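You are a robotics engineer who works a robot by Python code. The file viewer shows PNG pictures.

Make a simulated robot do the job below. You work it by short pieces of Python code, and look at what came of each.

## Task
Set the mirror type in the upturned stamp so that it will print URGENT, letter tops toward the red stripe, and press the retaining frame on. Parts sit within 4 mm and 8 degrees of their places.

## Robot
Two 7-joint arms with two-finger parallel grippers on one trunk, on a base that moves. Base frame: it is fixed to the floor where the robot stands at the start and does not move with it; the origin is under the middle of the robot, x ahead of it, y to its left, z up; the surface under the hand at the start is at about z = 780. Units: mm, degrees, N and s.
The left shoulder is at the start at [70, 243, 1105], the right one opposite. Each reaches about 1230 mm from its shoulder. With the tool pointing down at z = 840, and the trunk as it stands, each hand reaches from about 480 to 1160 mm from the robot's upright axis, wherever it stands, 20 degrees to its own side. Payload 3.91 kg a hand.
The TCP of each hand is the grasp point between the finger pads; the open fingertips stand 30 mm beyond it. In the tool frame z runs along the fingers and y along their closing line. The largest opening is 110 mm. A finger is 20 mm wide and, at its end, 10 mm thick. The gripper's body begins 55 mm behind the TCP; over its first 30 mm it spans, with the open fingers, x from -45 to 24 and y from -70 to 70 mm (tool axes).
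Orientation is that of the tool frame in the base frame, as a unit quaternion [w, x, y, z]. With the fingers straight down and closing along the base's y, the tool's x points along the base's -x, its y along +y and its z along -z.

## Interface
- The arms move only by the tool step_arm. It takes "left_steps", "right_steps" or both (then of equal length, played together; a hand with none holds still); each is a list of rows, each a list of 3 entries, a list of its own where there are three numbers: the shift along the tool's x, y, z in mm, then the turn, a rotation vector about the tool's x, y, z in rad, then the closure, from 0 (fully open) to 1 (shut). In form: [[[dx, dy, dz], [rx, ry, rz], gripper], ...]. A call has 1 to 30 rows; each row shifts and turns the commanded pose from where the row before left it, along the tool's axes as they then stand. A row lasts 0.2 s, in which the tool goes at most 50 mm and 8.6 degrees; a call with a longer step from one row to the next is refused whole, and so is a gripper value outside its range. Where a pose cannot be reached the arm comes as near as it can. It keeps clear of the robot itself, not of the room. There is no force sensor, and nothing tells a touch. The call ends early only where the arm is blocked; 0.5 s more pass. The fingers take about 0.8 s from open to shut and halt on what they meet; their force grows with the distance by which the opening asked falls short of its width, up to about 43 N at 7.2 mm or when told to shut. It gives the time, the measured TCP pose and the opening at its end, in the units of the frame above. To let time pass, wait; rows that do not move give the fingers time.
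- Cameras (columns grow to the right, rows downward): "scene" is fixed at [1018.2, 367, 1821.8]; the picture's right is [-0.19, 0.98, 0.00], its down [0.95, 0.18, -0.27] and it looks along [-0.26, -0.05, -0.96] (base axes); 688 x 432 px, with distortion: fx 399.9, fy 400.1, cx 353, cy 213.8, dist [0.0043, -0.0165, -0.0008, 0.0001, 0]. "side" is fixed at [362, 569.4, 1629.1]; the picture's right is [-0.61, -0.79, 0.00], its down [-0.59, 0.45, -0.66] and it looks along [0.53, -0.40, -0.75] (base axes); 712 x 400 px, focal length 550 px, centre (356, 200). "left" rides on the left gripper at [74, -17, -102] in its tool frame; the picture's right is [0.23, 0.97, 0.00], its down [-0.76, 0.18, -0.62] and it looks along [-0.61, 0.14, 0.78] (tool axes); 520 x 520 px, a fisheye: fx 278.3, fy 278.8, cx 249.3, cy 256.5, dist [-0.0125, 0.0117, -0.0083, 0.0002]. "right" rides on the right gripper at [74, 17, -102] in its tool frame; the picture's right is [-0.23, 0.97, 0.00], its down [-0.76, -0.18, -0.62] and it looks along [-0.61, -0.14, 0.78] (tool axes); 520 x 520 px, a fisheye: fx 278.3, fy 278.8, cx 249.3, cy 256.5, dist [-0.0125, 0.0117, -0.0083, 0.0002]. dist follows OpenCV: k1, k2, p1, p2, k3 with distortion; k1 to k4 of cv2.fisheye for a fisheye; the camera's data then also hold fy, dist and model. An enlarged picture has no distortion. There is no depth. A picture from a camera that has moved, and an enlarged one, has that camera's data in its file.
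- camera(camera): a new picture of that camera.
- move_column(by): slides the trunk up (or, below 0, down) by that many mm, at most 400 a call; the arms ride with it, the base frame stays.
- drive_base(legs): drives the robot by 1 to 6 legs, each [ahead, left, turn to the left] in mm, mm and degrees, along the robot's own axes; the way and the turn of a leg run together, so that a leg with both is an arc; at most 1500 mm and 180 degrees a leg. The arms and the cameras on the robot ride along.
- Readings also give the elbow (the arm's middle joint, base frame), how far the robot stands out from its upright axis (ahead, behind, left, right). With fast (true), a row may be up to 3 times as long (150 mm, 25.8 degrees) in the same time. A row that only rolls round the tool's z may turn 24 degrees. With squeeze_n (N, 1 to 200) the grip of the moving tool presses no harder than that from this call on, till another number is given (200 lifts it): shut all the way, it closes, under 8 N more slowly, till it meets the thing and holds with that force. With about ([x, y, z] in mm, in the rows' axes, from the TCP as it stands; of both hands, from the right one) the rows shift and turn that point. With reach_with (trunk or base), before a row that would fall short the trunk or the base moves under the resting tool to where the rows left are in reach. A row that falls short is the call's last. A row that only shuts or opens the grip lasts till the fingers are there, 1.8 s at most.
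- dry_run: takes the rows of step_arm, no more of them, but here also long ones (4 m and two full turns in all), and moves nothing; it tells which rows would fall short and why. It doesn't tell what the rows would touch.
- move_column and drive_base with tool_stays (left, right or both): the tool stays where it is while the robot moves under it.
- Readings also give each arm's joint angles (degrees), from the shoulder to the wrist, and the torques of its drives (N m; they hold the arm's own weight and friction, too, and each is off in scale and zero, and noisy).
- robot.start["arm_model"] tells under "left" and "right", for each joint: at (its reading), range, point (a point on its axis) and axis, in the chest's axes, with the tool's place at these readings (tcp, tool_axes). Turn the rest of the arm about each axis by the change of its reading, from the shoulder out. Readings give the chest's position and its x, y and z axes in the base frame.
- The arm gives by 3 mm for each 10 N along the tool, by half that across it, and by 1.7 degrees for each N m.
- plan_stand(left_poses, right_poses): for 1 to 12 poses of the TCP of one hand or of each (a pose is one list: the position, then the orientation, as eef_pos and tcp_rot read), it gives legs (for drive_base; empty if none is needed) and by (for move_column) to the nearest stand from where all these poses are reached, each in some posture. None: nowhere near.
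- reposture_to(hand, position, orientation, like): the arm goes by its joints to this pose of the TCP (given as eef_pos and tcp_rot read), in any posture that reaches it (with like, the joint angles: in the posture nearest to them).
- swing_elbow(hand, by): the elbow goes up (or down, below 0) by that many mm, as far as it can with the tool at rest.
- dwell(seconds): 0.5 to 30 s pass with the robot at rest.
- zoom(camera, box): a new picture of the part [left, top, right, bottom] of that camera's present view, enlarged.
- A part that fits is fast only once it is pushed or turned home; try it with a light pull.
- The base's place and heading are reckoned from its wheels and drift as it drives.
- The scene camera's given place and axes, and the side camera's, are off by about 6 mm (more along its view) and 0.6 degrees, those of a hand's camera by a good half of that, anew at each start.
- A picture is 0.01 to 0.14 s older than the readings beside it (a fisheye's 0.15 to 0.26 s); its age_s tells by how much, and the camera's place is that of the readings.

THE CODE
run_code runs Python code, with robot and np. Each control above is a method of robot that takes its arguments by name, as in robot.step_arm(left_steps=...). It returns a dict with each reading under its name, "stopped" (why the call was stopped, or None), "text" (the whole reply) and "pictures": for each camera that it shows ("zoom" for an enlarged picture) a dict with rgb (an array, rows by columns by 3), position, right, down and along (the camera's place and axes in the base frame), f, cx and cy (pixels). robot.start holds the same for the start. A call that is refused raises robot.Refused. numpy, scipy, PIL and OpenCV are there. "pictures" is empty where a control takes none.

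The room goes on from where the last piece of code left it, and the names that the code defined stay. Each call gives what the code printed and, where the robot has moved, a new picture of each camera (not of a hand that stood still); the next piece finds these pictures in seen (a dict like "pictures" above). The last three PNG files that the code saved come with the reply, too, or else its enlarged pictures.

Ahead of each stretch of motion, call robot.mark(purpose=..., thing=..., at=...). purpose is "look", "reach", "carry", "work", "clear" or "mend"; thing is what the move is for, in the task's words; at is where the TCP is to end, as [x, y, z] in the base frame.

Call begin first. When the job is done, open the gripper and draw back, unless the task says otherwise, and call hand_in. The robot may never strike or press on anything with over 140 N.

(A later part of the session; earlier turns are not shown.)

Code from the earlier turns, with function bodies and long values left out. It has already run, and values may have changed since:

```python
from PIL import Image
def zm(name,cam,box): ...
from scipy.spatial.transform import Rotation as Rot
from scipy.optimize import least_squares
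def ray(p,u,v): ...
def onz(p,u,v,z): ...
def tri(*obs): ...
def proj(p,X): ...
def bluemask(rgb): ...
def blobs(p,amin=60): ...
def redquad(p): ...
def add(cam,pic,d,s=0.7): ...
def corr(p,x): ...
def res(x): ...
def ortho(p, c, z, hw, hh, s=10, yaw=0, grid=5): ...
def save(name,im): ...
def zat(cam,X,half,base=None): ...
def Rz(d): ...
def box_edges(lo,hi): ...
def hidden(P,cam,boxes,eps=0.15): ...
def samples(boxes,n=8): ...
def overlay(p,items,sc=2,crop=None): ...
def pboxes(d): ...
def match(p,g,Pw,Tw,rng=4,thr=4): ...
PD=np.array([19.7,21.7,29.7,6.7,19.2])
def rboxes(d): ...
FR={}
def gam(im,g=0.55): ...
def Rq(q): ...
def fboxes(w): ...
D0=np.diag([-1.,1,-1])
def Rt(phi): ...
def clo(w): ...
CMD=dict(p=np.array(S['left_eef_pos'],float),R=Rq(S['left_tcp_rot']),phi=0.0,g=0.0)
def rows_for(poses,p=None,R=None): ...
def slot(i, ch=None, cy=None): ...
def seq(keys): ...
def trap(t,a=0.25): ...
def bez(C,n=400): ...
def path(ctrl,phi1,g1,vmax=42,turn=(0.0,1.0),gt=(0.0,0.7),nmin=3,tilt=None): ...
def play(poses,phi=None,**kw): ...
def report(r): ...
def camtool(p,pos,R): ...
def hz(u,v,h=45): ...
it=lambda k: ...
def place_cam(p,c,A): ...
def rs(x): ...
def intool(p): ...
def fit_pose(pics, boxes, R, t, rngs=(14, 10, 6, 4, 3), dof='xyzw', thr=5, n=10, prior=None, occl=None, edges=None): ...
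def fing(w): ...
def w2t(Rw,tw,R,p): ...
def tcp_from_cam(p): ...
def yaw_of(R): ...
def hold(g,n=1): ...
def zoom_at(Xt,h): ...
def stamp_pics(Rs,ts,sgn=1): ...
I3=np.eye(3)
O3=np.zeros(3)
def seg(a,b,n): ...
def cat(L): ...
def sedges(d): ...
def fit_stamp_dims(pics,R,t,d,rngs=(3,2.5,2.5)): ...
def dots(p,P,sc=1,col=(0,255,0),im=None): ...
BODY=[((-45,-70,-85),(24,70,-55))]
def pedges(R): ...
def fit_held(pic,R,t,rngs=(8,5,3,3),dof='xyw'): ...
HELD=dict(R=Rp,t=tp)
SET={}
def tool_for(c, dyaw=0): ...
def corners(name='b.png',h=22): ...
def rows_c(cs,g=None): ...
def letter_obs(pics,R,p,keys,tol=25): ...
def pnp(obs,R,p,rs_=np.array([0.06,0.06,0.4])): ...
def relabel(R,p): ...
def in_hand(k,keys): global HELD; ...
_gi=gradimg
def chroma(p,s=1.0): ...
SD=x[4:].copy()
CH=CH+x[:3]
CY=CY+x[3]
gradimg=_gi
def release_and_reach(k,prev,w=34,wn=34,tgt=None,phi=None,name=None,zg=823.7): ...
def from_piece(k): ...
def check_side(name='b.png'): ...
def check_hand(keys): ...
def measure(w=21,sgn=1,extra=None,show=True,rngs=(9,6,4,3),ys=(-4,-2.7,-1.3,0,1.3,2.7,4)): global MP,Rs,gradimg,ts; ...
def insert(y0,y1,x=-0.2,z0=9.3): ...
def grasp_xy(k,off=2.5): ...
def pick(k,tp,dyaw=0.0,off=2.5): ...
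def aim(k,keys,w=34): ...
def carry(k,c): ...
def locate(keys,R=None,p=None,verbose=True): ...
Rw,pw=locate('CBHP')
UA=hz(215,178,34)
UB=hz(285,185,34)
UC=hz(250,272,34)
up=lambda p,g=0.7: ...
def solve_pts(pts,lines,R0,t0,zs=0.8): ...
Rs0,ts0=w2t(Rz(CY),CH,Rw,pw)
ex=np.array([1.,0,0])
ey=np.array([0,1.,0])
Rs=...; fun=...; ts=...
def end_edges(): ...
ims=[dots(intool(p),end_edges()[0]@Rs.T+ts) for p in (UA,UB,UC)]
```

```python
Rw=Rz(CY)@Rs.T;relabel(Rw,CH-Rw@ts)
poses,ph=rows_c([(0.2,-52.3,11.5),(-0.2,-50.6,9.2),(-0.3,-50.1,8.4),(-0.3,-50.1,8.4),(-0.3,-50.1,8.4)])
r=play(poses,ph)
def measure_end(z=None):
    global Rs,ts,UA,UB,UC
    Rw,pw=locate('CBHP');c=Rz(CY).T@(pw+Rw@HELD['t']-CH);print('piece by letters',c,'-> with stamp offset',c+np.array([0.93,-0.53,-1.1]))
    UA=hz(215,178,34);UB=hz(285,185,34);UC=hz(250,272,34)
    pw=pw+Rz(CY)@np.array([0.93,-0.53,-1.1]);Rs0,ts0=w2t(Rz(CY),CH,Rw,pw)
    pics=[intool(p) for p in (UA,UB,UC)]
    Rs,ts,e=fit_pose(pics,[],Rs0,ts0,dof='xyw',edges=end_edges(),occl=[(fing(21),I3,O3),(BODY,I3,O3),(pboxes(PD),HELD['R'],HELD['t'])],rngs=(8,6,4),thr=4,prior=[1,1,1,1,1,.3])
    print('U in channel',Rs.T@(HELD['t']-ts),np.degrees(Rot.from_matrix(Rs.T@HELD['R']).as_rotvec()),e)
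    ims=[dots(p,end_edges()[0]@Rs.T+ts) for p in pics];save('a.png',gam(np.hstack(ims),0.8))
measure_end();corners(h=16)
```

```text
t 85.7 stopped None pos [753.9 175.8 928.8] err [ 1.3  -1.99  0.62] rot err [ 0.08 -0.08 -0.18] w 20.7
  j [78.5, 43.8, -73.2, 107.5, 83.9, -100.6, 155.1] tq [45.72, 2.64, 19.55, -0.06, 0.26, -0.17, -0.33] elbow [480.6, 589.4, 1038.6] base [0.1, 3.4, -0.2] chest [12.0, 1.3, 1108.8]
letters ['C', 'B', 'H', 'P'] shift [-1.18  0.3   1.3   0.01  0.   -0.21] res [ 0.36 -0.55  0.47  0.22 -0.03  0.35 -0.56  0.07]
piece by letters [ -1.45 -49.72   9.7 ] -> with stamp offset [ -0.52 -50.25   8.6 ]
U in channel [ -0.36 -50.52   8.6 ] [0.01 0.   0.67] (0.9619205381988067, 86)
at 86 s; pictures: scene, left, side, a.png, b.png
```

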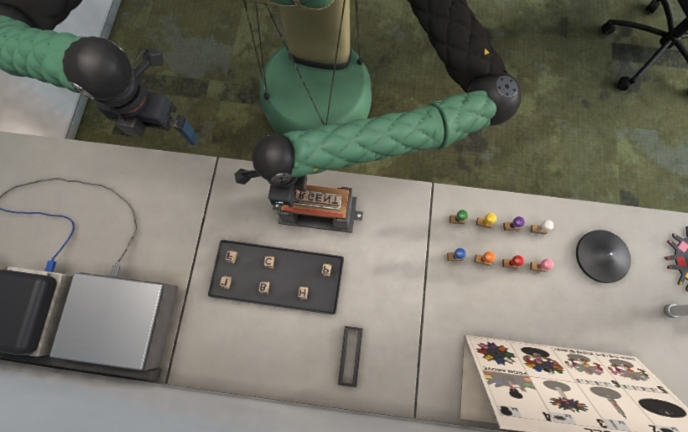

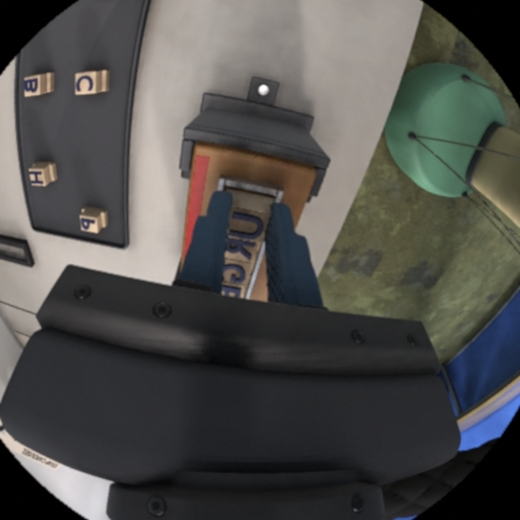

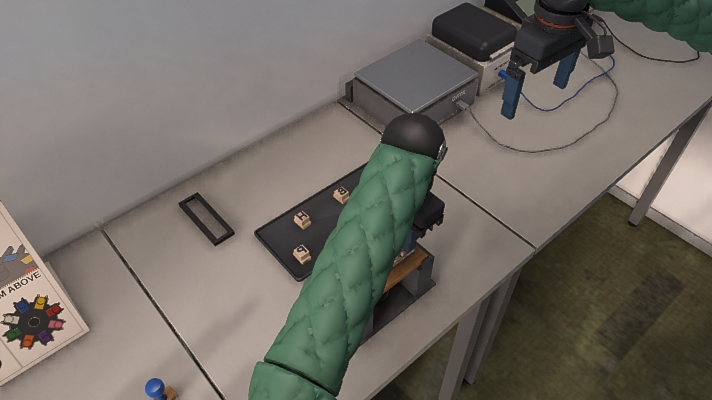

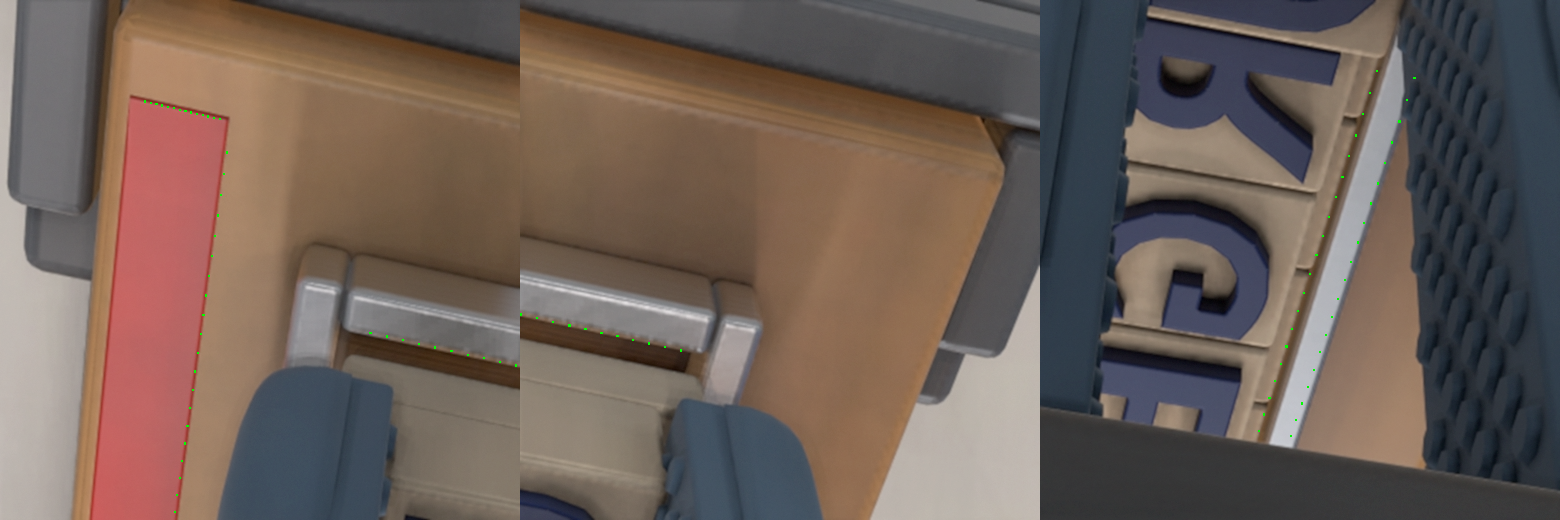

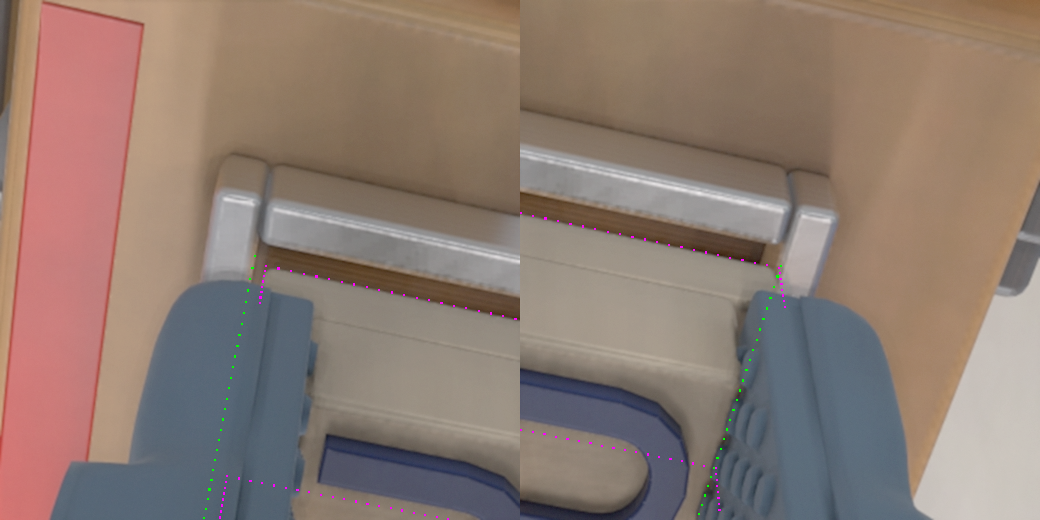

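```python
phi=tool_for([0,0,0])[1];CMD['phi']=phi;CMD['R']=Rt(phi);CMD['p']=tool_for([-0.35,-50.45,8.6])[0]
poses,ph=rows_c([(0.0,-50.2,7.6),(0.05,-50.0,5.5),(0,-50,2.8),(0,-50,0.9),(0,-50,0.3),(0,-50,0.3),(0,-50,0.3)])
r=play(poses,ph)
measure_end();corners(h=16)
```

```text
t 87.4 stopped None pos [754.9 177.4 921.2] err [ 2.01 -0.51  1.12] rot err [ 0.08 -0.08 -0.18] w 20.7
  j [77.9, 43.9, -73.4, 107.4, 83.4, -100.1, 154.8] tq [44.52, 2.46, 17.85, 0.59, 0.23, -0.16, -0.3] elbow [480.9, 593.8, 1031.4] base [0.1, 3.4, -0.2] chest [11.8, 1.3, 1108.8]
letters ['C', 'H', 'P'] shift [-0.99  1.43  1.76  0.    0.   -0.19] res [ 0.44 -0.26  0.17  0.37 -0.56 -0.05]
piece by letters [ -0.89 -48.51   2.06] -> with stamp offset [  0.04 -49.04   0.96]
U in channel [  0.3  -49.26   0.96] [0.   0.   0.65] (0.9700893602378861, 79)
at 87 s; pictures: scene, left, side, a.png, b.png
```

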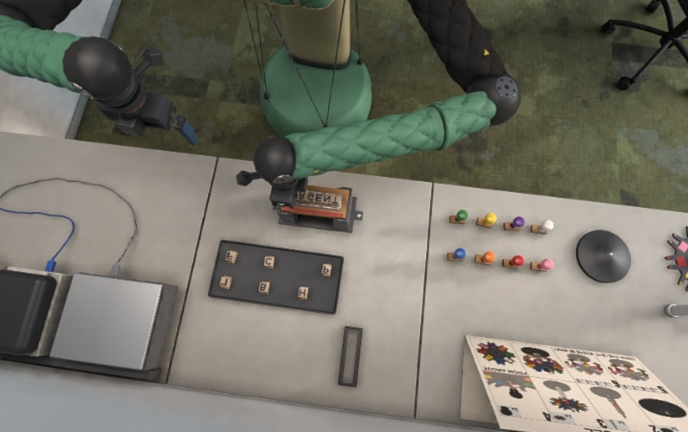

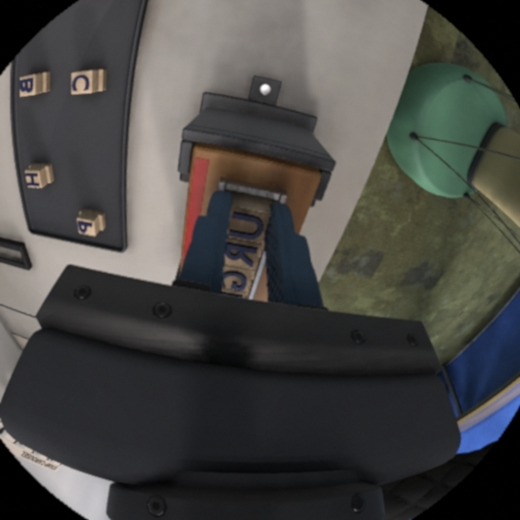

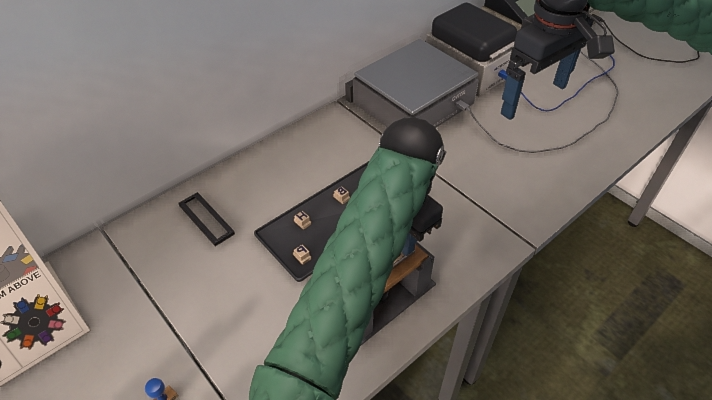

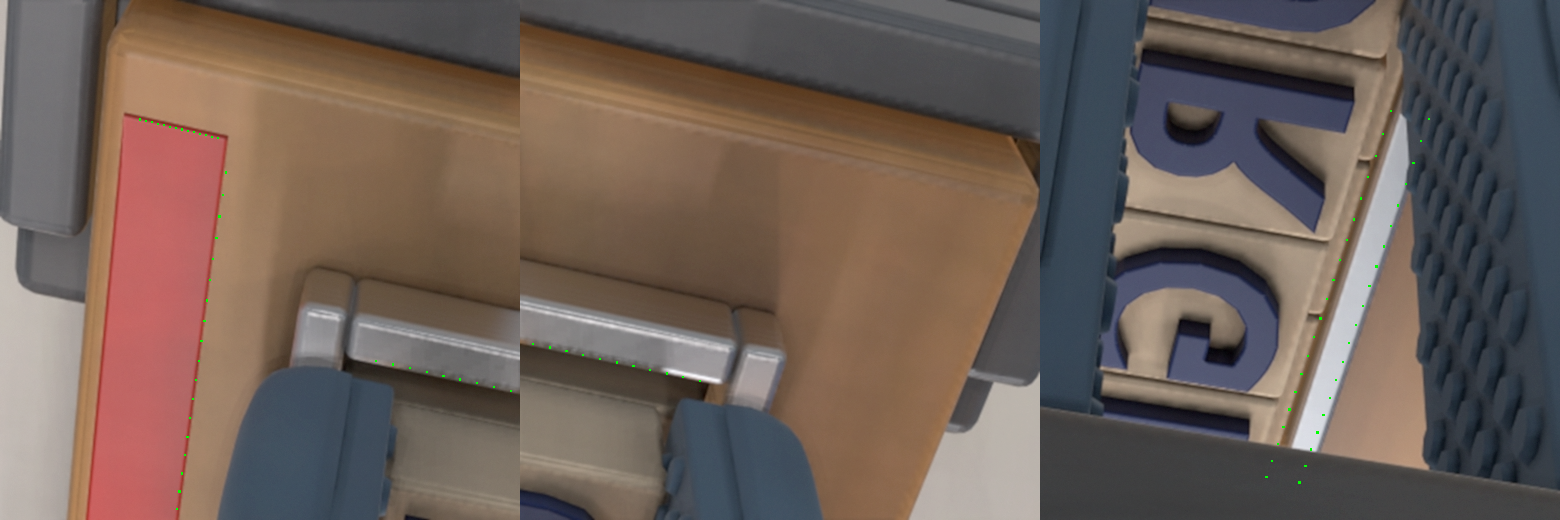

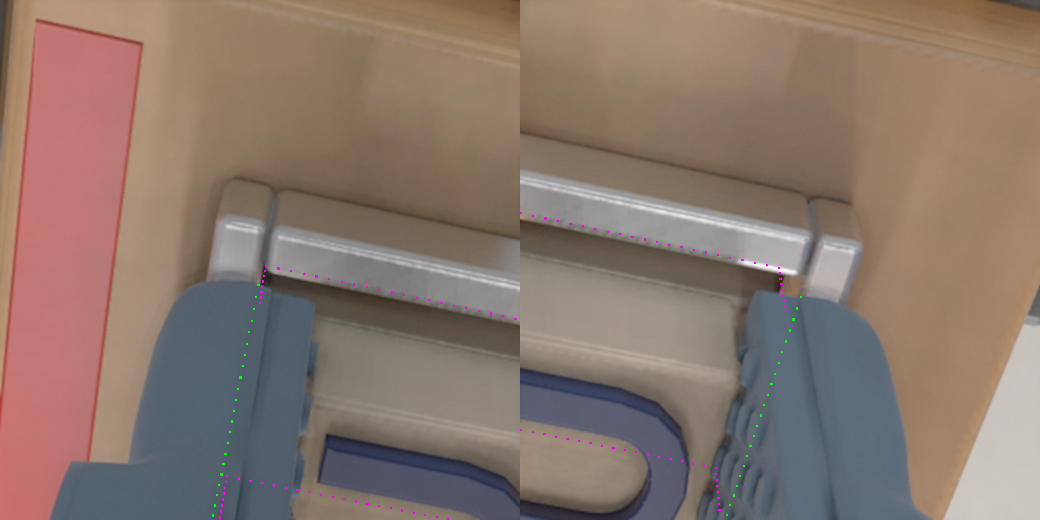

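```python
CMD['p']=tool_for([0.2,-49.3,0.96])[0]
poses,ph=rows_c([(0.2,-49.3,0.2)]);r=play(poses,ph)
SET['U']=-49.5
FC=np.array([1095.8,387.3,780.2]);FY=4.15
r=release_and_reach(None,'U',wn=62,tgt=np.r_[FC[:2],848.],phi=FY,name="retaining frame",zg=813.)
r=robot.dwell(seconds=0.5);report(r)
p=zat('side',CH+[0,0,10],55);save('b.png',np.array(Image.fromarray(p['rgb']).resize((1424,800),Image.BICUBIC)))
p=zat('scene',CH+[0,0,10],45);save('c.png',ortho(p,CH,899,85,40,7,CY,0))
```

```text
t 87.6 stopped None pos [754.9 177.4 921.1] err [ 1.85 -1.22  1.12] rot err [ 0.08 -0.08 -0.18] w 20.7
  j [77.9, 43.9, -73.4, 107.4, 83.4, -100.2, 154.8] tq [41.85, 1.89, 17.17, 0.42, 0.14, 0.0, -0.34] elbow [480.9, 593.8, 1031.4] base [0.1, 3.4, -0.2] chest [11.7, 1.3, 1108.8]
t 88.6 stopped None pos [755.3 178.8 918.3] err [ 2.25  0.18 -1.68] rot err [ 0.16  0.   -0.18] w 33.9
  j [77.8, 43.9, -73.4, 107.4, 83.3, -100.1, 154.8] tq [44.91, 2.21, 19.4, 0.43, 0.3, -0.09, -0.33] elbow [476.7, 591.7, 1034.6] base [0.1, 3.4, -0.2] chest [11.9, 1.4, 1108.8]
t 92.8 stopped None pos [1099.5  385.   846.4] err [ 3.7 -2.3 -1.6] rot err [ 0.11  0.23 -0.25] w 61.8
  j [84.0, 20.8, -77.3, 27.4, 77.9, -89.4, 10.0] tq [62.53, 0.79, 8.58, 1.99, 0.19, -0.16, -0.25] elbow [587.4, 402.1, 1059.7] base [0.1, 3.4, -0.2] chest [13.5, 0.2, 1106.1]
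t 93.3 stopped None pos [1099.5  385.   846.6] err [ 3.7 -2.3 -1.4] rot err [ 0.11  0.23 -0.14] w 61.8
  j [84.0, 20.8, -77.3, 27.5, 77.9, -89.4, 10.1] tq [63.16, -0.23, 9.29, 2.75, 0.19, -0.24, -0.29] elbow [587.4, 402.1, 1059.7] base [0.1, 3.4, -0.2] chest [13.5, 0.2, 1106.1]
at 93 s; pictures: scene, left, side, b.png, c.png
```

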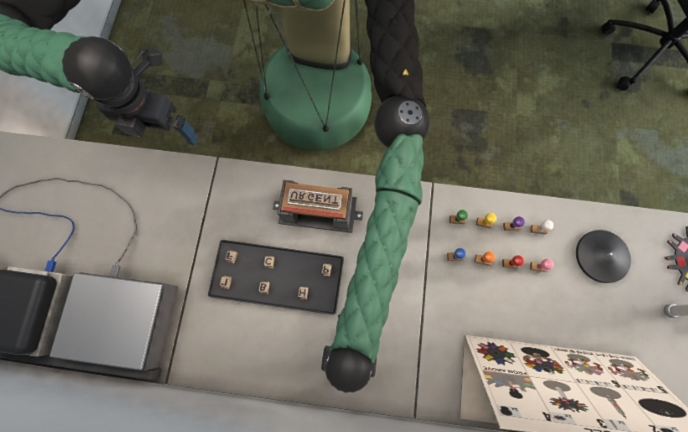

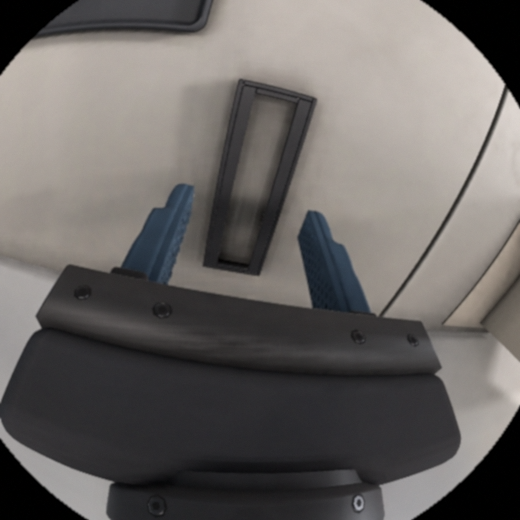

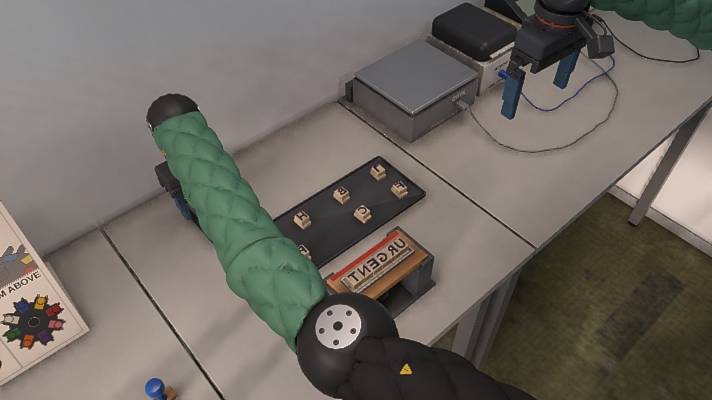

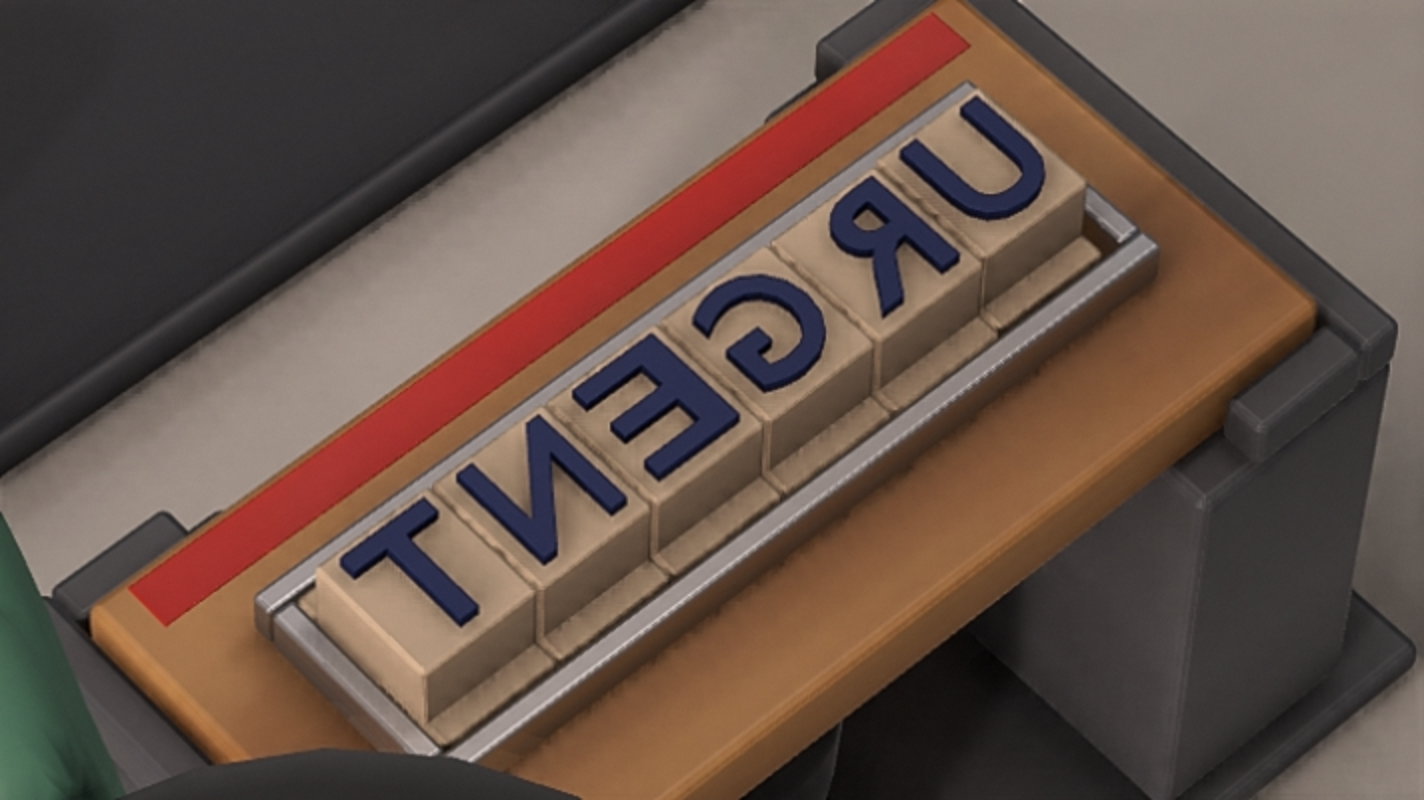

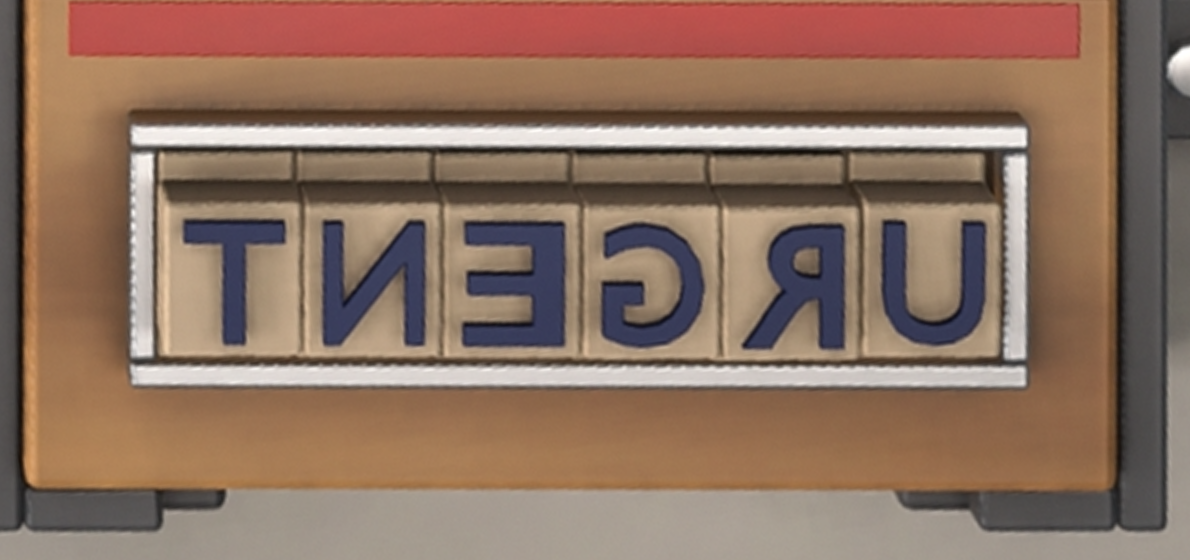

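```python
FD=np.array([136.8,45.3,124.6,24.5,9.8])
def frboxes(d): # origin at the bottom centre; y along its length
    L,W,l,w,h=d;B=[]
    for s in (1,-1):
        a,b=sorted((s*(W/2-3),s*W/2));B.append(((a,-L/2,0),(b,L/2,h)))
        a,b=sorted((s*(L/2-3),s*L/2));B.append(((-W/2+3,a,0),(W/2-3,b,h)))
        a,b=sorted((s*w/2,s*(W/2-2.5)));B.append(((a,-L/2+2.5,h-3),(b,L/2-2.5,h)))
        a,b=sorted((s*l/2,s*(L/2-2.5)));B.append(((-w/2-.5,a,h-3),(w/2+.5,b,h)))
    return B
def fredges(d):
    L,W,l,w,h=d;E=[]
    for s in (1,-1):
        E+=[seg((s*W/2,-65,h),(s*W/2,65,h),26),seg((-19,s*L/2,h),(19,s*L/2,h),16),seg((s*w/2,-58,h),(s*w/2,58,h),26),seg((-10,s*l/2,h),(10,s*l/2,h),10)]
        E+=[seg((s*W/2,-65,0),(s*W/2,65,0),26),seg((-19,s*L/2,0),(19,s*L/2,0),16),seg((s*w/2,-58,h-3),(s*w/2,58,h-3),26)]
    return cat(E)
def silhouette(p,R,t,d):
    # keep only edge samples that border on the background
    B=frboxes(d);P,T=fredges(d);cam=R.T@(p['position']-t);vis=~hidden(P,cam,B,0.05)
    V=P-cam;V/=np.linalg.norm(V,axis=1)[:,None];n=np.cross(T,V);n/=np.linalg.norm(n,axis=1)[:,None]
    far=lambda Q:cam+(Q-cam)*1.3
    a=hidden(far(P+0.25*n),cam,B,0.0);b=hidden(far(P-0.25*n),cam,B,0.0)
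    return vis&(a!=b)
def fit_frame(pics,R,t,d,free=(),dof='xyzw',occl=(),rngs=(10,6,4,3),prior=(5,5,5,.2,.2,2)):
    G=[gradimg(p,0.9) for p in pics];idx=['xyzuvw'.index(c) for c in dof]+[6+i for i in free];x=np.r_[np.zeros(6),d]
    pose=lambda x:(R@Rot.from_rotvec(np.radians(x[3:6])).as_matrix(),t+R@x[:3])
    for rng in rngs:
        Rc,tc=pose(x);P,T=fredges(x[6:]);M=[]
        for p,g in zip(pics,G):
            vis=silhouette(p,Rc,tc,x[6:]);Pw=P@Rc.T+tc
            for ob,oR,ot in occl: vis&=~hidden((Pw-ot)@oR,oR.T@(p['position']-ot),ob,-1.0)
            q,nn,ok,gm=match(p,g,Pw,T@Rc.T,rng,6);M.append((p,vis&ok,q,nn))
        def f(y):
            z=x.copy();z[idx]=y;Rc,tc=pose(z);P,T=fredges(z[6:])
            return np.r_[np.concatenate([((proj(p,P[s]@Rc.T+tc)-q[s])*nn[s]).sum(1) for p,s,q,nn in M if s.any()]),z[:6]/np.array(prior),(z[6:]-d)/1.0]
        so=least_squares(f,x[idx],loss='soft_l1',f_scale=0.8);x[idx]=so.x
    Rc,tc=pose(x);return Rc,tc,x[6:],(float(np.median(abs(so.fun))),len(so.fun))
Rf,tf,d,e=fit_frame(list(FR.values()),Rz(FY+90),FC,FD,free=(0,1,2,3,4),rngs=(5,4,3,3));print(tf,yaw_of(Rf@D0),d,e)
FD=d.copy();FC=tf.copy();FY=yaw_of(Rf@D0)-90
R0,t0=w2t(Rf,tf,CMD['R'],CMD['p'])
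FP=[zoom_at(t0+R0@np.array([0,y,10]),h) for y,h in ((55,55),(0,55),(-55,45))]
pics=[intool(p) for p in FP]
Rh,th,d,e=fit_frame(pics,R0,t0,FD,occl=[(fing(62),I3,O3),(BODY,I3,O3)],rngs=(25,16,10,6,4,3));print(t0,th,np.degrees(Rot.from_matrix(R0.T@Rh).as_rotvec()),e)
print(fit_frame(pics,Rh,th,FD,free=(1,2,3),occl=[(fing(62),I3,O3),(BODY,I3,O3)],rngs=(4,3))[1:])
save('a.png',gam(np.hstack([dots(p,fredges(FD)[0][silhouette(p,Rh,th,FD)]@Rh.T+th) for p in pics]),0.7))
```

```text
[1096.5   387.17  780.63] 94.14248994285667 [138.85  45.47 127.06  24.22  10.29] (0.2781917613265187, 347)
[-0.69 -0.18 67.37] [-1.49  1.84 69.67] [0.  0.  0.4] (0.8484881082761246, 145)
(array([-1.93,  2.03, 70.41]), array([138.85,  46.06, 127.97,  24.84,  10.29]), (0.12168184895888925, 156))
at 93 s; pictures: a.png
```

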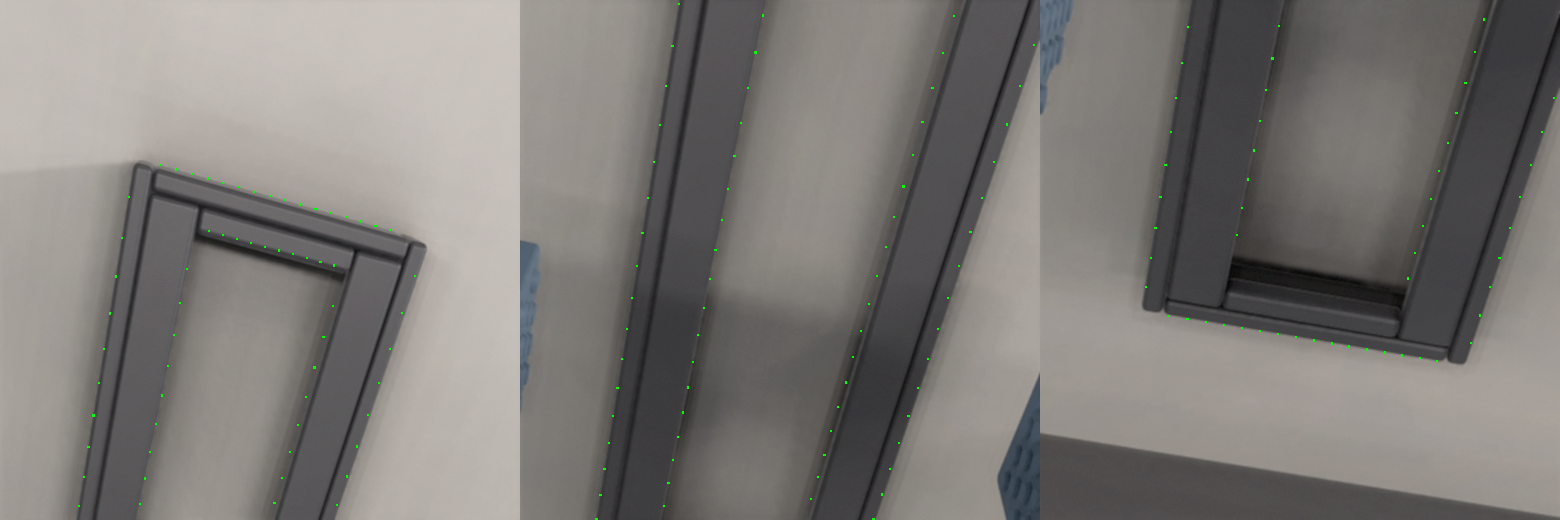

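```python
FD=np.array([136.9,45.4,124.6,24.4,9.9])
occ62=[(fing(62),I3,O3),(BODY,I3,O3)]
Rh,th,d,e=fit_frame(pics,Rh,th+[0.7,0,-1.6],FD,occl=occ62,rngs=(6,4,3));print(th,np.degrees(Rot.from_matrix(R0.T@Rh).as_rotvec()),e)
print(fit_frame(pics,Rh,th,FD,free=(1,2,3),occl=occ62,rngs=(4,3))[1:])
print(fit_frame(list(FR.values()),Rz(94.14),np.array([1095.8,387.3,780.2]),FD,rngs=(3,2.5))[1:])
print(tcp_from_cam(FP[0])[1])
save('a.png',gam(np.hstack([dots(p,fredges(FD)[0][silhouette(p,Rh,th,FD)]@Rh.T+th) for p in pics]),0.7))
```

```text
[-0.84  1.77 67.67] [0.   0.   0.35] (0.17224572872306318, 162)
(array([-0.86,  1.84, 67.73]), array([136.9 ,  45.45, 124.63,  25.07,   9.9 ]), (0.5174191449399146, 174))
(array([1095.41,  387.04,  780.65]), array([136.9,  45.4, 124.6,  24.4,   9.9]), (0.298944016058434, 367))
[1099.03  385.2   847.35]
at 93 s; pictures: a.png
```

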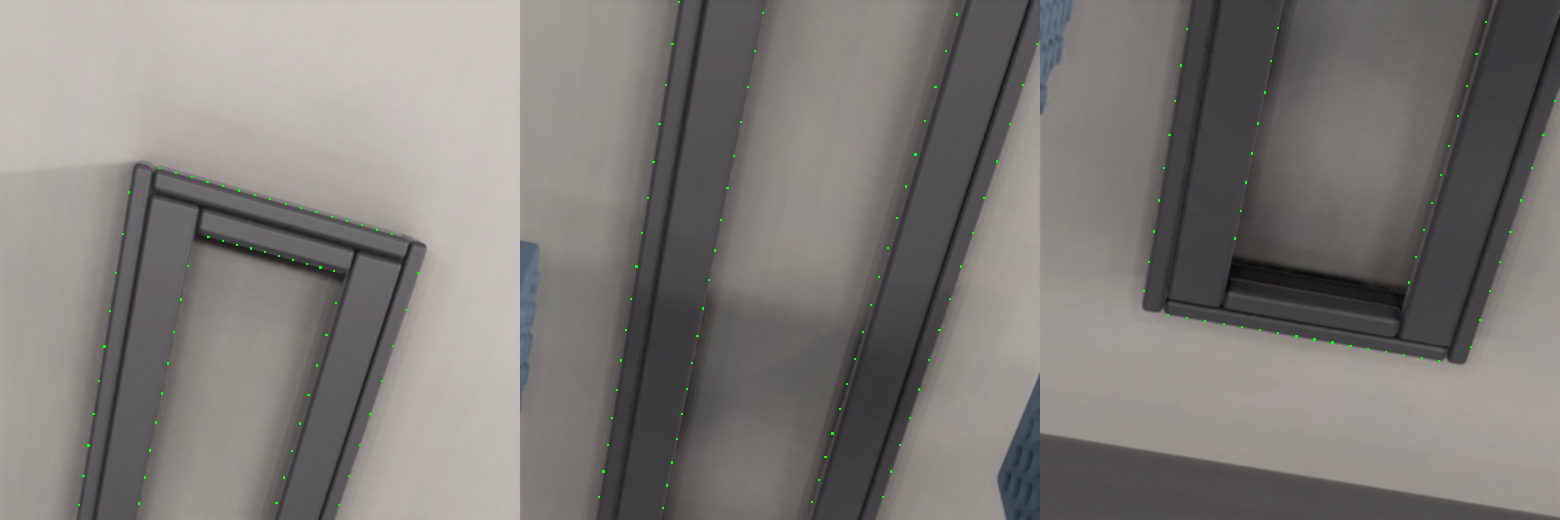

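```python
FC=np.array([1095.6,387.1,780.3])
Rw=Rz(FY+90)@Rh.T;relabel(Rw,FC-Rw@th);print(CMD['p'],CMD['phi'])
tgt=FC+[0,0,32.8]
poses,ph=path([tgt+[0,0,28],tgt+[0,0,18],tgt],FY,CMD['g'],vmax=11,turn=(0,0.6))
poses+=[poses[-1],(poses[-1][0],poses[-1][1],clo(34))]
robot.mark(purpose="reach",thing="retaining frame",at=tgt.tolist())
r=play(poses,ph)
r=robot.dwell(seconds=0.5);report(r)
def frame_in_hand(R0,t0,w=44.5,dof='xyzw',rngs=(16,10,6,4,3),name='a.png'):
    FP=[zoom_at(t0+R0@np.array([0,y,10]),h) for y,h in ((58,55),(22,60),(-25,55))];pics=[intool(p) for p in FP]
    Rh,th,d,e=fit_frame(pics,R0,t0,FD,dof=dof,occl=[(fing(w),I3,O3),(BODY,I3,O3)],rngs=rngs,prior=(3,3,3,.5,.5,2))
    print('frame in hand',th,np.degrees(Rot.from_matrix((Rt(0).T@Rz(90)).T@Rh).as_rotvec()),e)
    save(name,gam(np.hstack([dots(p,fredges(FD)[0][silhouette(p,Rh,th,FD)]@Rh.T+th) for p in pics]),0.7))
    return Rh,th,FP
Rh,th,FP=frame_in_hand(Rt(0).T@Rz(90),np.array([0,0,32.8]))
```

```text
[1094.88  385.27  847.97] 3.8032609151202
t 95.3 stopped None pos [1099.5  387.4  813.3] err [3.9 0.3 0.2] rot err [0.1  0.46 0.33] w 44.2
  j [82.3, 19.2, -76.6, 23.9, 77.1, -87.4, 8.6] tq [61.95, 0.64, 8.3, 1.99, 0.19, -0.2, -0.12] elbow [587.9, 385.9, 1043.3] base [0.1, 3.4, -0.2] chest [13.4, -0.0, 1106.1]
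t 95.8 stopped None pos [1099.5  387.4  813.3] err [3.9 0.3 0.2] rot err [0.1  0.46 0.33] w 44.2
  j [82.3, 19.3, -76.6, 24.0, 77.1, -87.4, 8.6] tq [62.07, 1.31, 7.53, 2.4, 0.34, -0.05, -0.27] elbow [587.9, 385.9, 1043.3] base [0.1, 3.4, -0.2] chest [13.4, 0.1, 1106.1]
frame in hand [-0.4  -0.07 32.25] [0.   0.   0.36] (0.8587239672694137, 139)
at 96 s; pictures: scene, left, side, a.png
```

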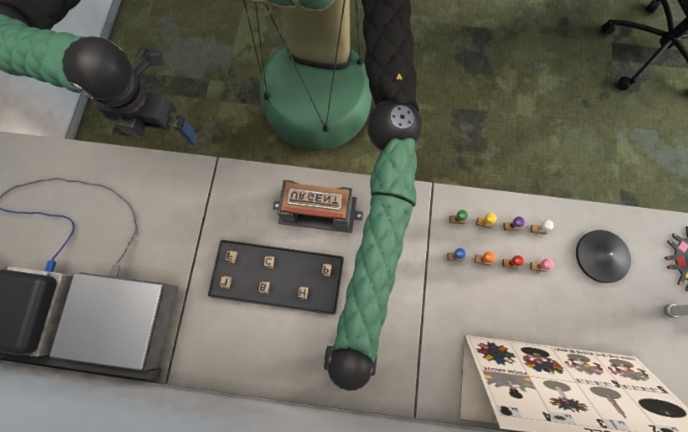

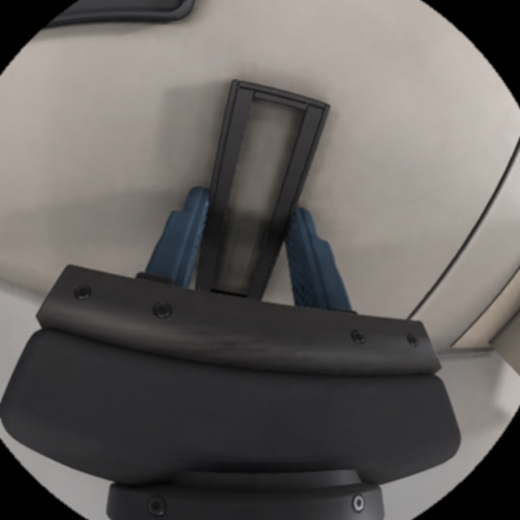

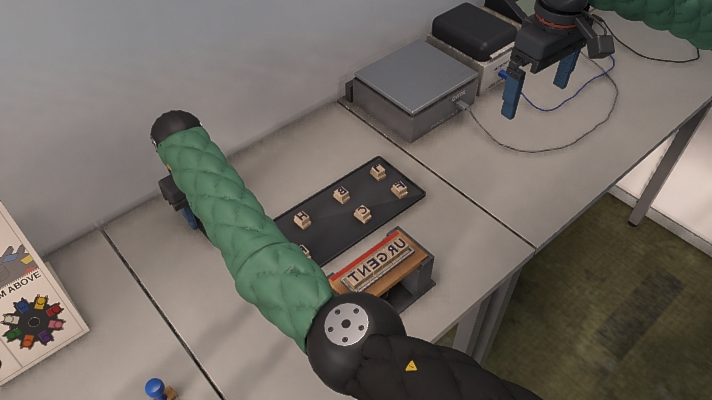

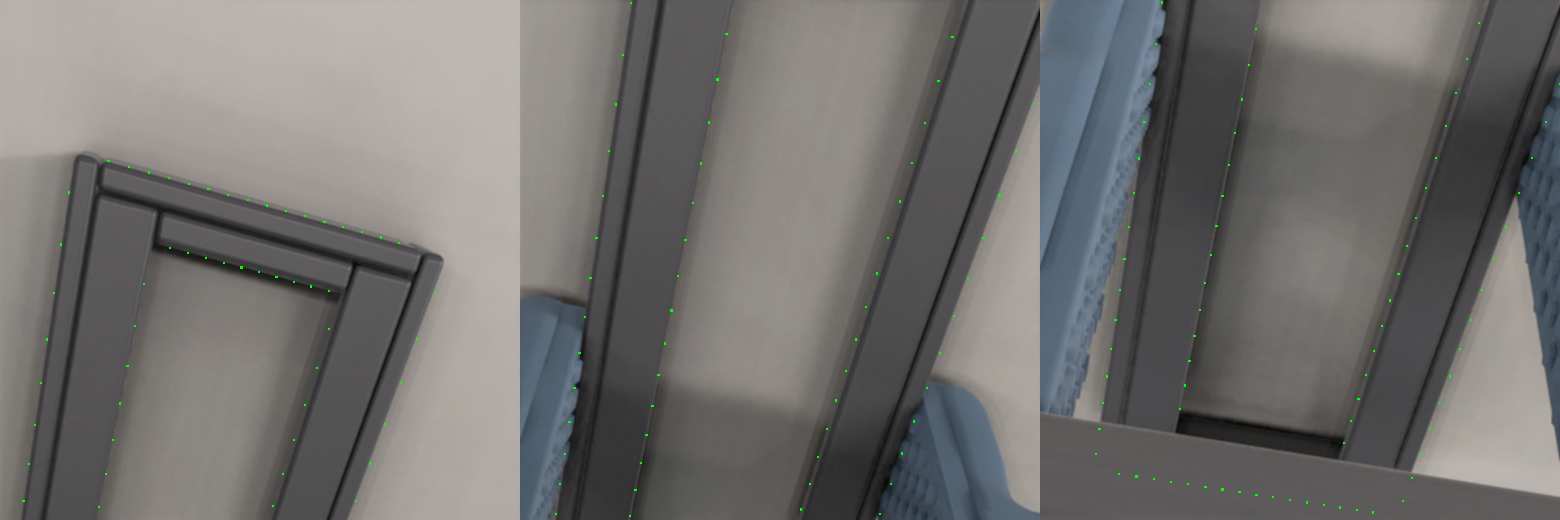

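```python
def top_edges(d,far=False):
    L,W,l,w,h=d;E=[]
    for s in (1,-1): E+=[seg((s*W/2,-52,h),(s*W/2,66,h),36),seg((s*w/2,-50,h),(s*w/2,58,h),36)]
    E+=[seg((-19,L/2,h),(19,L/2,h),20)]
    return cat(E)
def fit_top(pics,R,t,d,dof='xyzw',free=(),rngs=(5,4,3),w=44.3,prior=(3,3,3,.5,.5,2),thr=5):
    G=[gradimg(p,0.9) for p in pics];idx=['xyzuvw'.index(c) for c in dof]+[6+i for i in free];x=np.r_[np.zeros(6),d]
    pose=lambda x:(R@Rot.from_rotvec(np.radians(x[3:6])).as_matrix(),t+R@x[:3])
    for rng in rngs:
        Rc,tc=pose(x);P,T=top_edges(x[6:]);M=[]
        for p,g in zip(pics,G):
            Pw=P@Rc.T+tc;vis=~hidden(Pw,p['position'],BODY,-1.0)
            # leave out what lies before or behind a finger
            vis&=~hidden(p['position']+(Pw-p['position'])*1.3,p['position'],fing(w),-1.0)
            q,nn,ok,gm=match(p,g,Pw,T@Rc.T,rng,thr);M.append((p,vis&ok,q,nn))
        def f(y):
            z=x.copy();z[idx]=y;Rc,tc=pose(z);P,T=top_edges(z[6:])
            return np.r_[np.concatenate([((proj(p,P[s]@Rc.T+tc)-q[s])*nn[s]).sum(1) for p,s,q,nn in M if s.any()]),z[:6]/np.array(prior),(z[6:]-d)/1.0]
        so=least_squares(f,x[idx],loss='soft_l1',f_scale=0.8);x[idx]=so.x
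    Rc,tc=pose(x);return Rc,tc,x[6:],(round(float(np.median(abs(so.fun))),2),len(so.fun))
RF0=Rt(0).T@Rz(90);pics=[intool(p) for p in FP];FD[3]=24.9
for dof in ('xyzw','xyzuw'):
    R_,t_,d,e=fit_top(pics,Rh,th,FD,dof,free=(3,));print(dof,t_,np.degrees(Rot.from_matrix(RF0.T@R_).as_rotvec()),d,e)
save('a.png',gam(np.hstack([dots(p,top_edges(d)[0]@R_.T+t_) for p in pics]),0.7))
```

```text
xyzw [-0.04 -0.14 33.23] [0.   0.   0.32] [136.9   45.4  124.6   24.32   9.9 ] (0.16, 188)
xyzuw [ 0.01 -0.13 33.34] [0.27 0.   0.36] [136.9   45.4  124.6   24.33   9.9 ] (0.12, 188)
at 96 s; pictures: a.png
```

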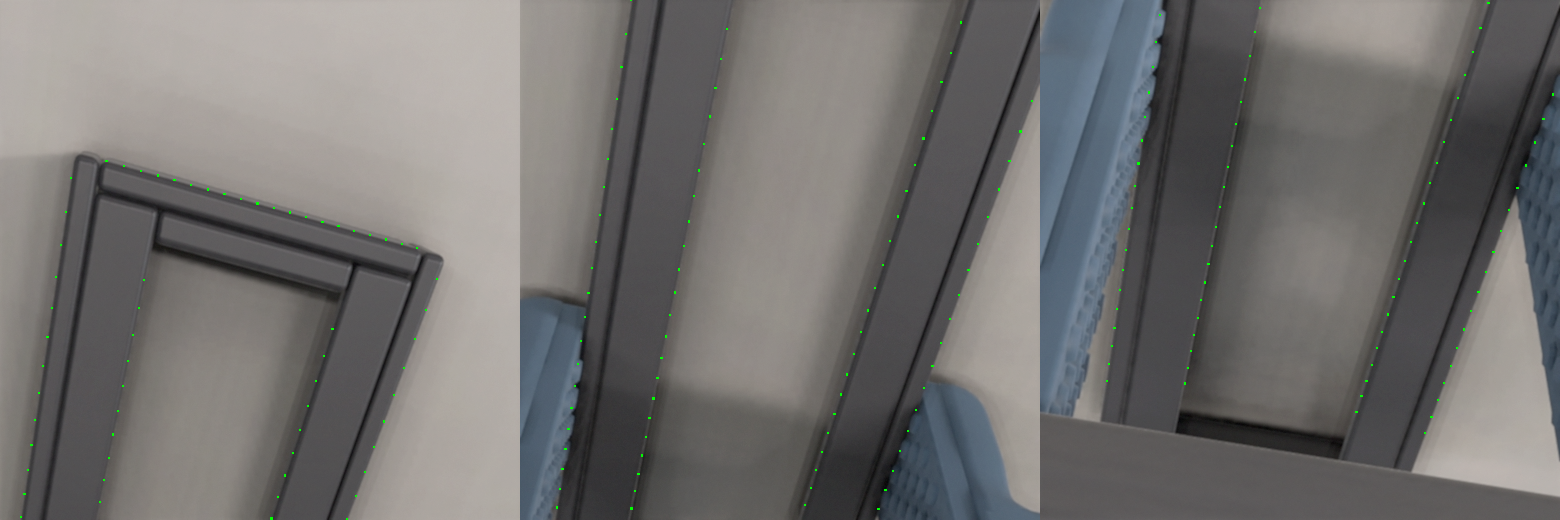

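```python
FD[3]=24.3;HELD=dict(R=RF0@Rz(0.34),t=np.array([0.0,-0.13,33.3]))
S2={'scA':zat('scene',CH+[2,-35,8],32),'scB':zat('scene',CH+[-2,35,8],32),'sdA':zat('side',CH+[2,-35,8],50),'sdB':zat('side',CH+[-2,35,8],50)}
occS=[(pboxes(PD+[0.3,0.3,0,0,2.5])[1:],Rz(CY),CH+Rz(CY)@np.array([0,y,0.4])) for y in SET.values()]
gradimg=chroma
R_,t_,e=fit_pose(list(S2.values()),[],Rz(CY),CH,dof='xyw',edges=sedges(SD),occl=occS,rngs=(4,3,2.5),thr=8)
gradimg=_gi
print('stamp now',Rz(CY).T@(t_-CH),yaw_of(R_@D0)-CY,e);CH2=t_.copy();CY2=yaw_of(R_@D0)
LS={}
for k,y in SET.items():
    X=CH2+Rz(CY2)@np.array([0,y,21]);obs=[]
    for n,p in S2.items():
        uv=proj(p,X)[0];H_,W_=p['rgb'].shape[:2]
        if not(45<uv[0]<W_-45 and 45<uv[1]<H_-45): continue
        bl=[(np.linalg.norm(np.array(c)-uv),c,a) for c,a in blobs(p,400)]
        dd,c,a=min(bl);
        if dd<22: obs.append((p,*c))
    Xk,res_=tri(*obs);LS[k]=Rz(CY2).T@(Xk-CH2);print(k,len(obs),LS[k],res_)
save('a.png',np.vstack([dots(p,sedges(SD)[0]@R_.T+t_)[:400,:688] for p in (S2['scB'],S2['sdB'])]))
```

```text
stamp now [-0.38  0.56  0.  ] -0.17264098617677925 (0.23818270194103597, 531)
T 2 [ 2.88 51.07 20.8 ] [0.0, 0.0]
N 4 [ 0.02 31.18 20.89] [0.04, 0.07, 0.05, 0.04]
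E 4 [-0.05  9.93 20.84] [0.01, 0.02, 0.01, 0.01]
G 4 [-0.58 -8.32 21.03] [0.02, 0.05, 0.03, 0.04]
R 3 [ -0.05 -30.54  20.88] [0.06, 0.04, 0.06]
U 2 [ -0.25 -48.72  20.72] [0.11, 0.11]
at 96 s; pictures: a.png
```

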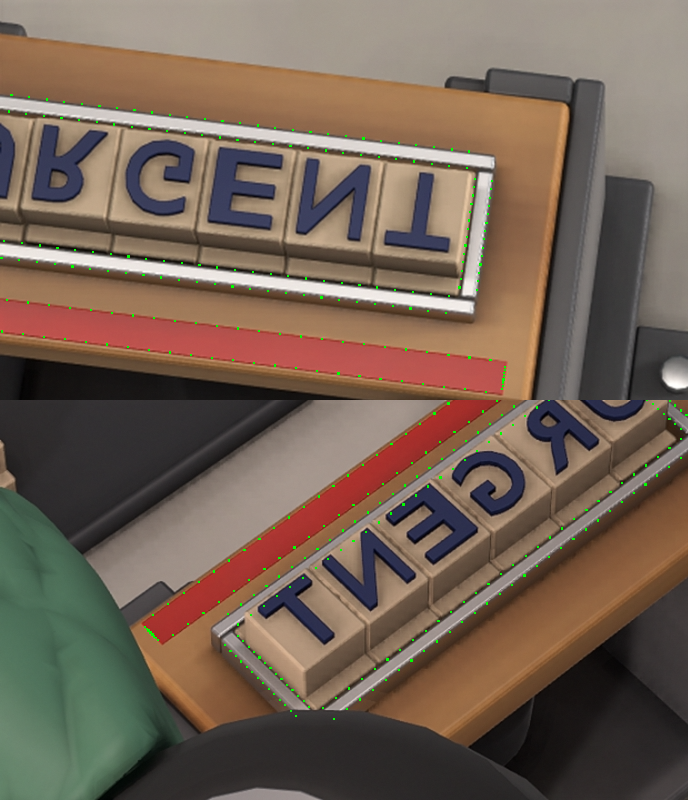

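```python
CH=CH2.copy();CY=CY2
CMD['p']=FC-CMD['R']@HELD['t']
c=np.array([0,0,28.]);tgt,phi=tool_for(c);print(phi)
assert abs(phi-(CY-90))<3
s=CMD['p']
poses,ph=path([s+[0,0,150],(s+tgt)/2*[1,1,0]+[0,0,tgt[2]+60],tgt+[0,0,60],tgt+[0,0,22],tgt],phi,CMD['g'],turn=(0.12,0.85),nmin=10,vmax=34)
C=np.array([Rz(CY).T@(q+Q@HELD['t']-CH) for q,Q,g in poses]);print(len(poses));print(C[-10:])
assert all(cc[2]>27.5 for cc in C if cc[0]<150)
robot.mark(purpose="carry",thing="retaining frame",at=(tgt-[0,0,28]).tolist())
r=play(poses+poses[-1:],ph)
r=robot.dwell(seconds=0.5);report(r)
```

```text
-86.72751277009061
19
[[190.19  71.54  58.46]
 [159.15  59.87  64.46]
 [127.81  48.08  68.2 ]
 [ 96.3   36.23  69.57]
 [ 64.8   24.39  68.14]
 [ 35.55  13.38  63.04]
 [ 13.94   5.25  54.15]
 [  2.32   0.87  41.82]
 [  0.05   0.02  31.55]
 [  0.     0.    28.  ]]
t 99.9 stopped None pos [752.8 230.  938.4] err [ 3.47 -1.24 -1.88] rot err [0.24 0.09 0.21] w 44.2
  j [83.5, 49.4, -79.2, 108.0, 87.2, -96.9, -28.5] tq [43.62, 2.02, 19.88, -0.06, 0.19, -0.1, -0.27] elbow [446.8, 632.8, 1079.6] base [0.1, 3.4, -0.2] chest [12.4, 1.3, 1114.1]
t 100.4 stopped None pos [752.7 230.1 938.6] err [ 3.37 -1.14 -1.68] rot err [0.24 0.09 0.21] w 44.2
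  j [83.6, 49.4, -79.2, 108.1, 87.2, -96.9, -28.5] tq [43.3, 1.18, 19.42, -0.17, 0.24, -0.26, -0.37] elbow [446.8, 632.8, 1079.6] base [0.1, 3.4, -0.2] chest [12.2, 1.3, 1114.1]
at 100 s; pictures: scene, left, side
```

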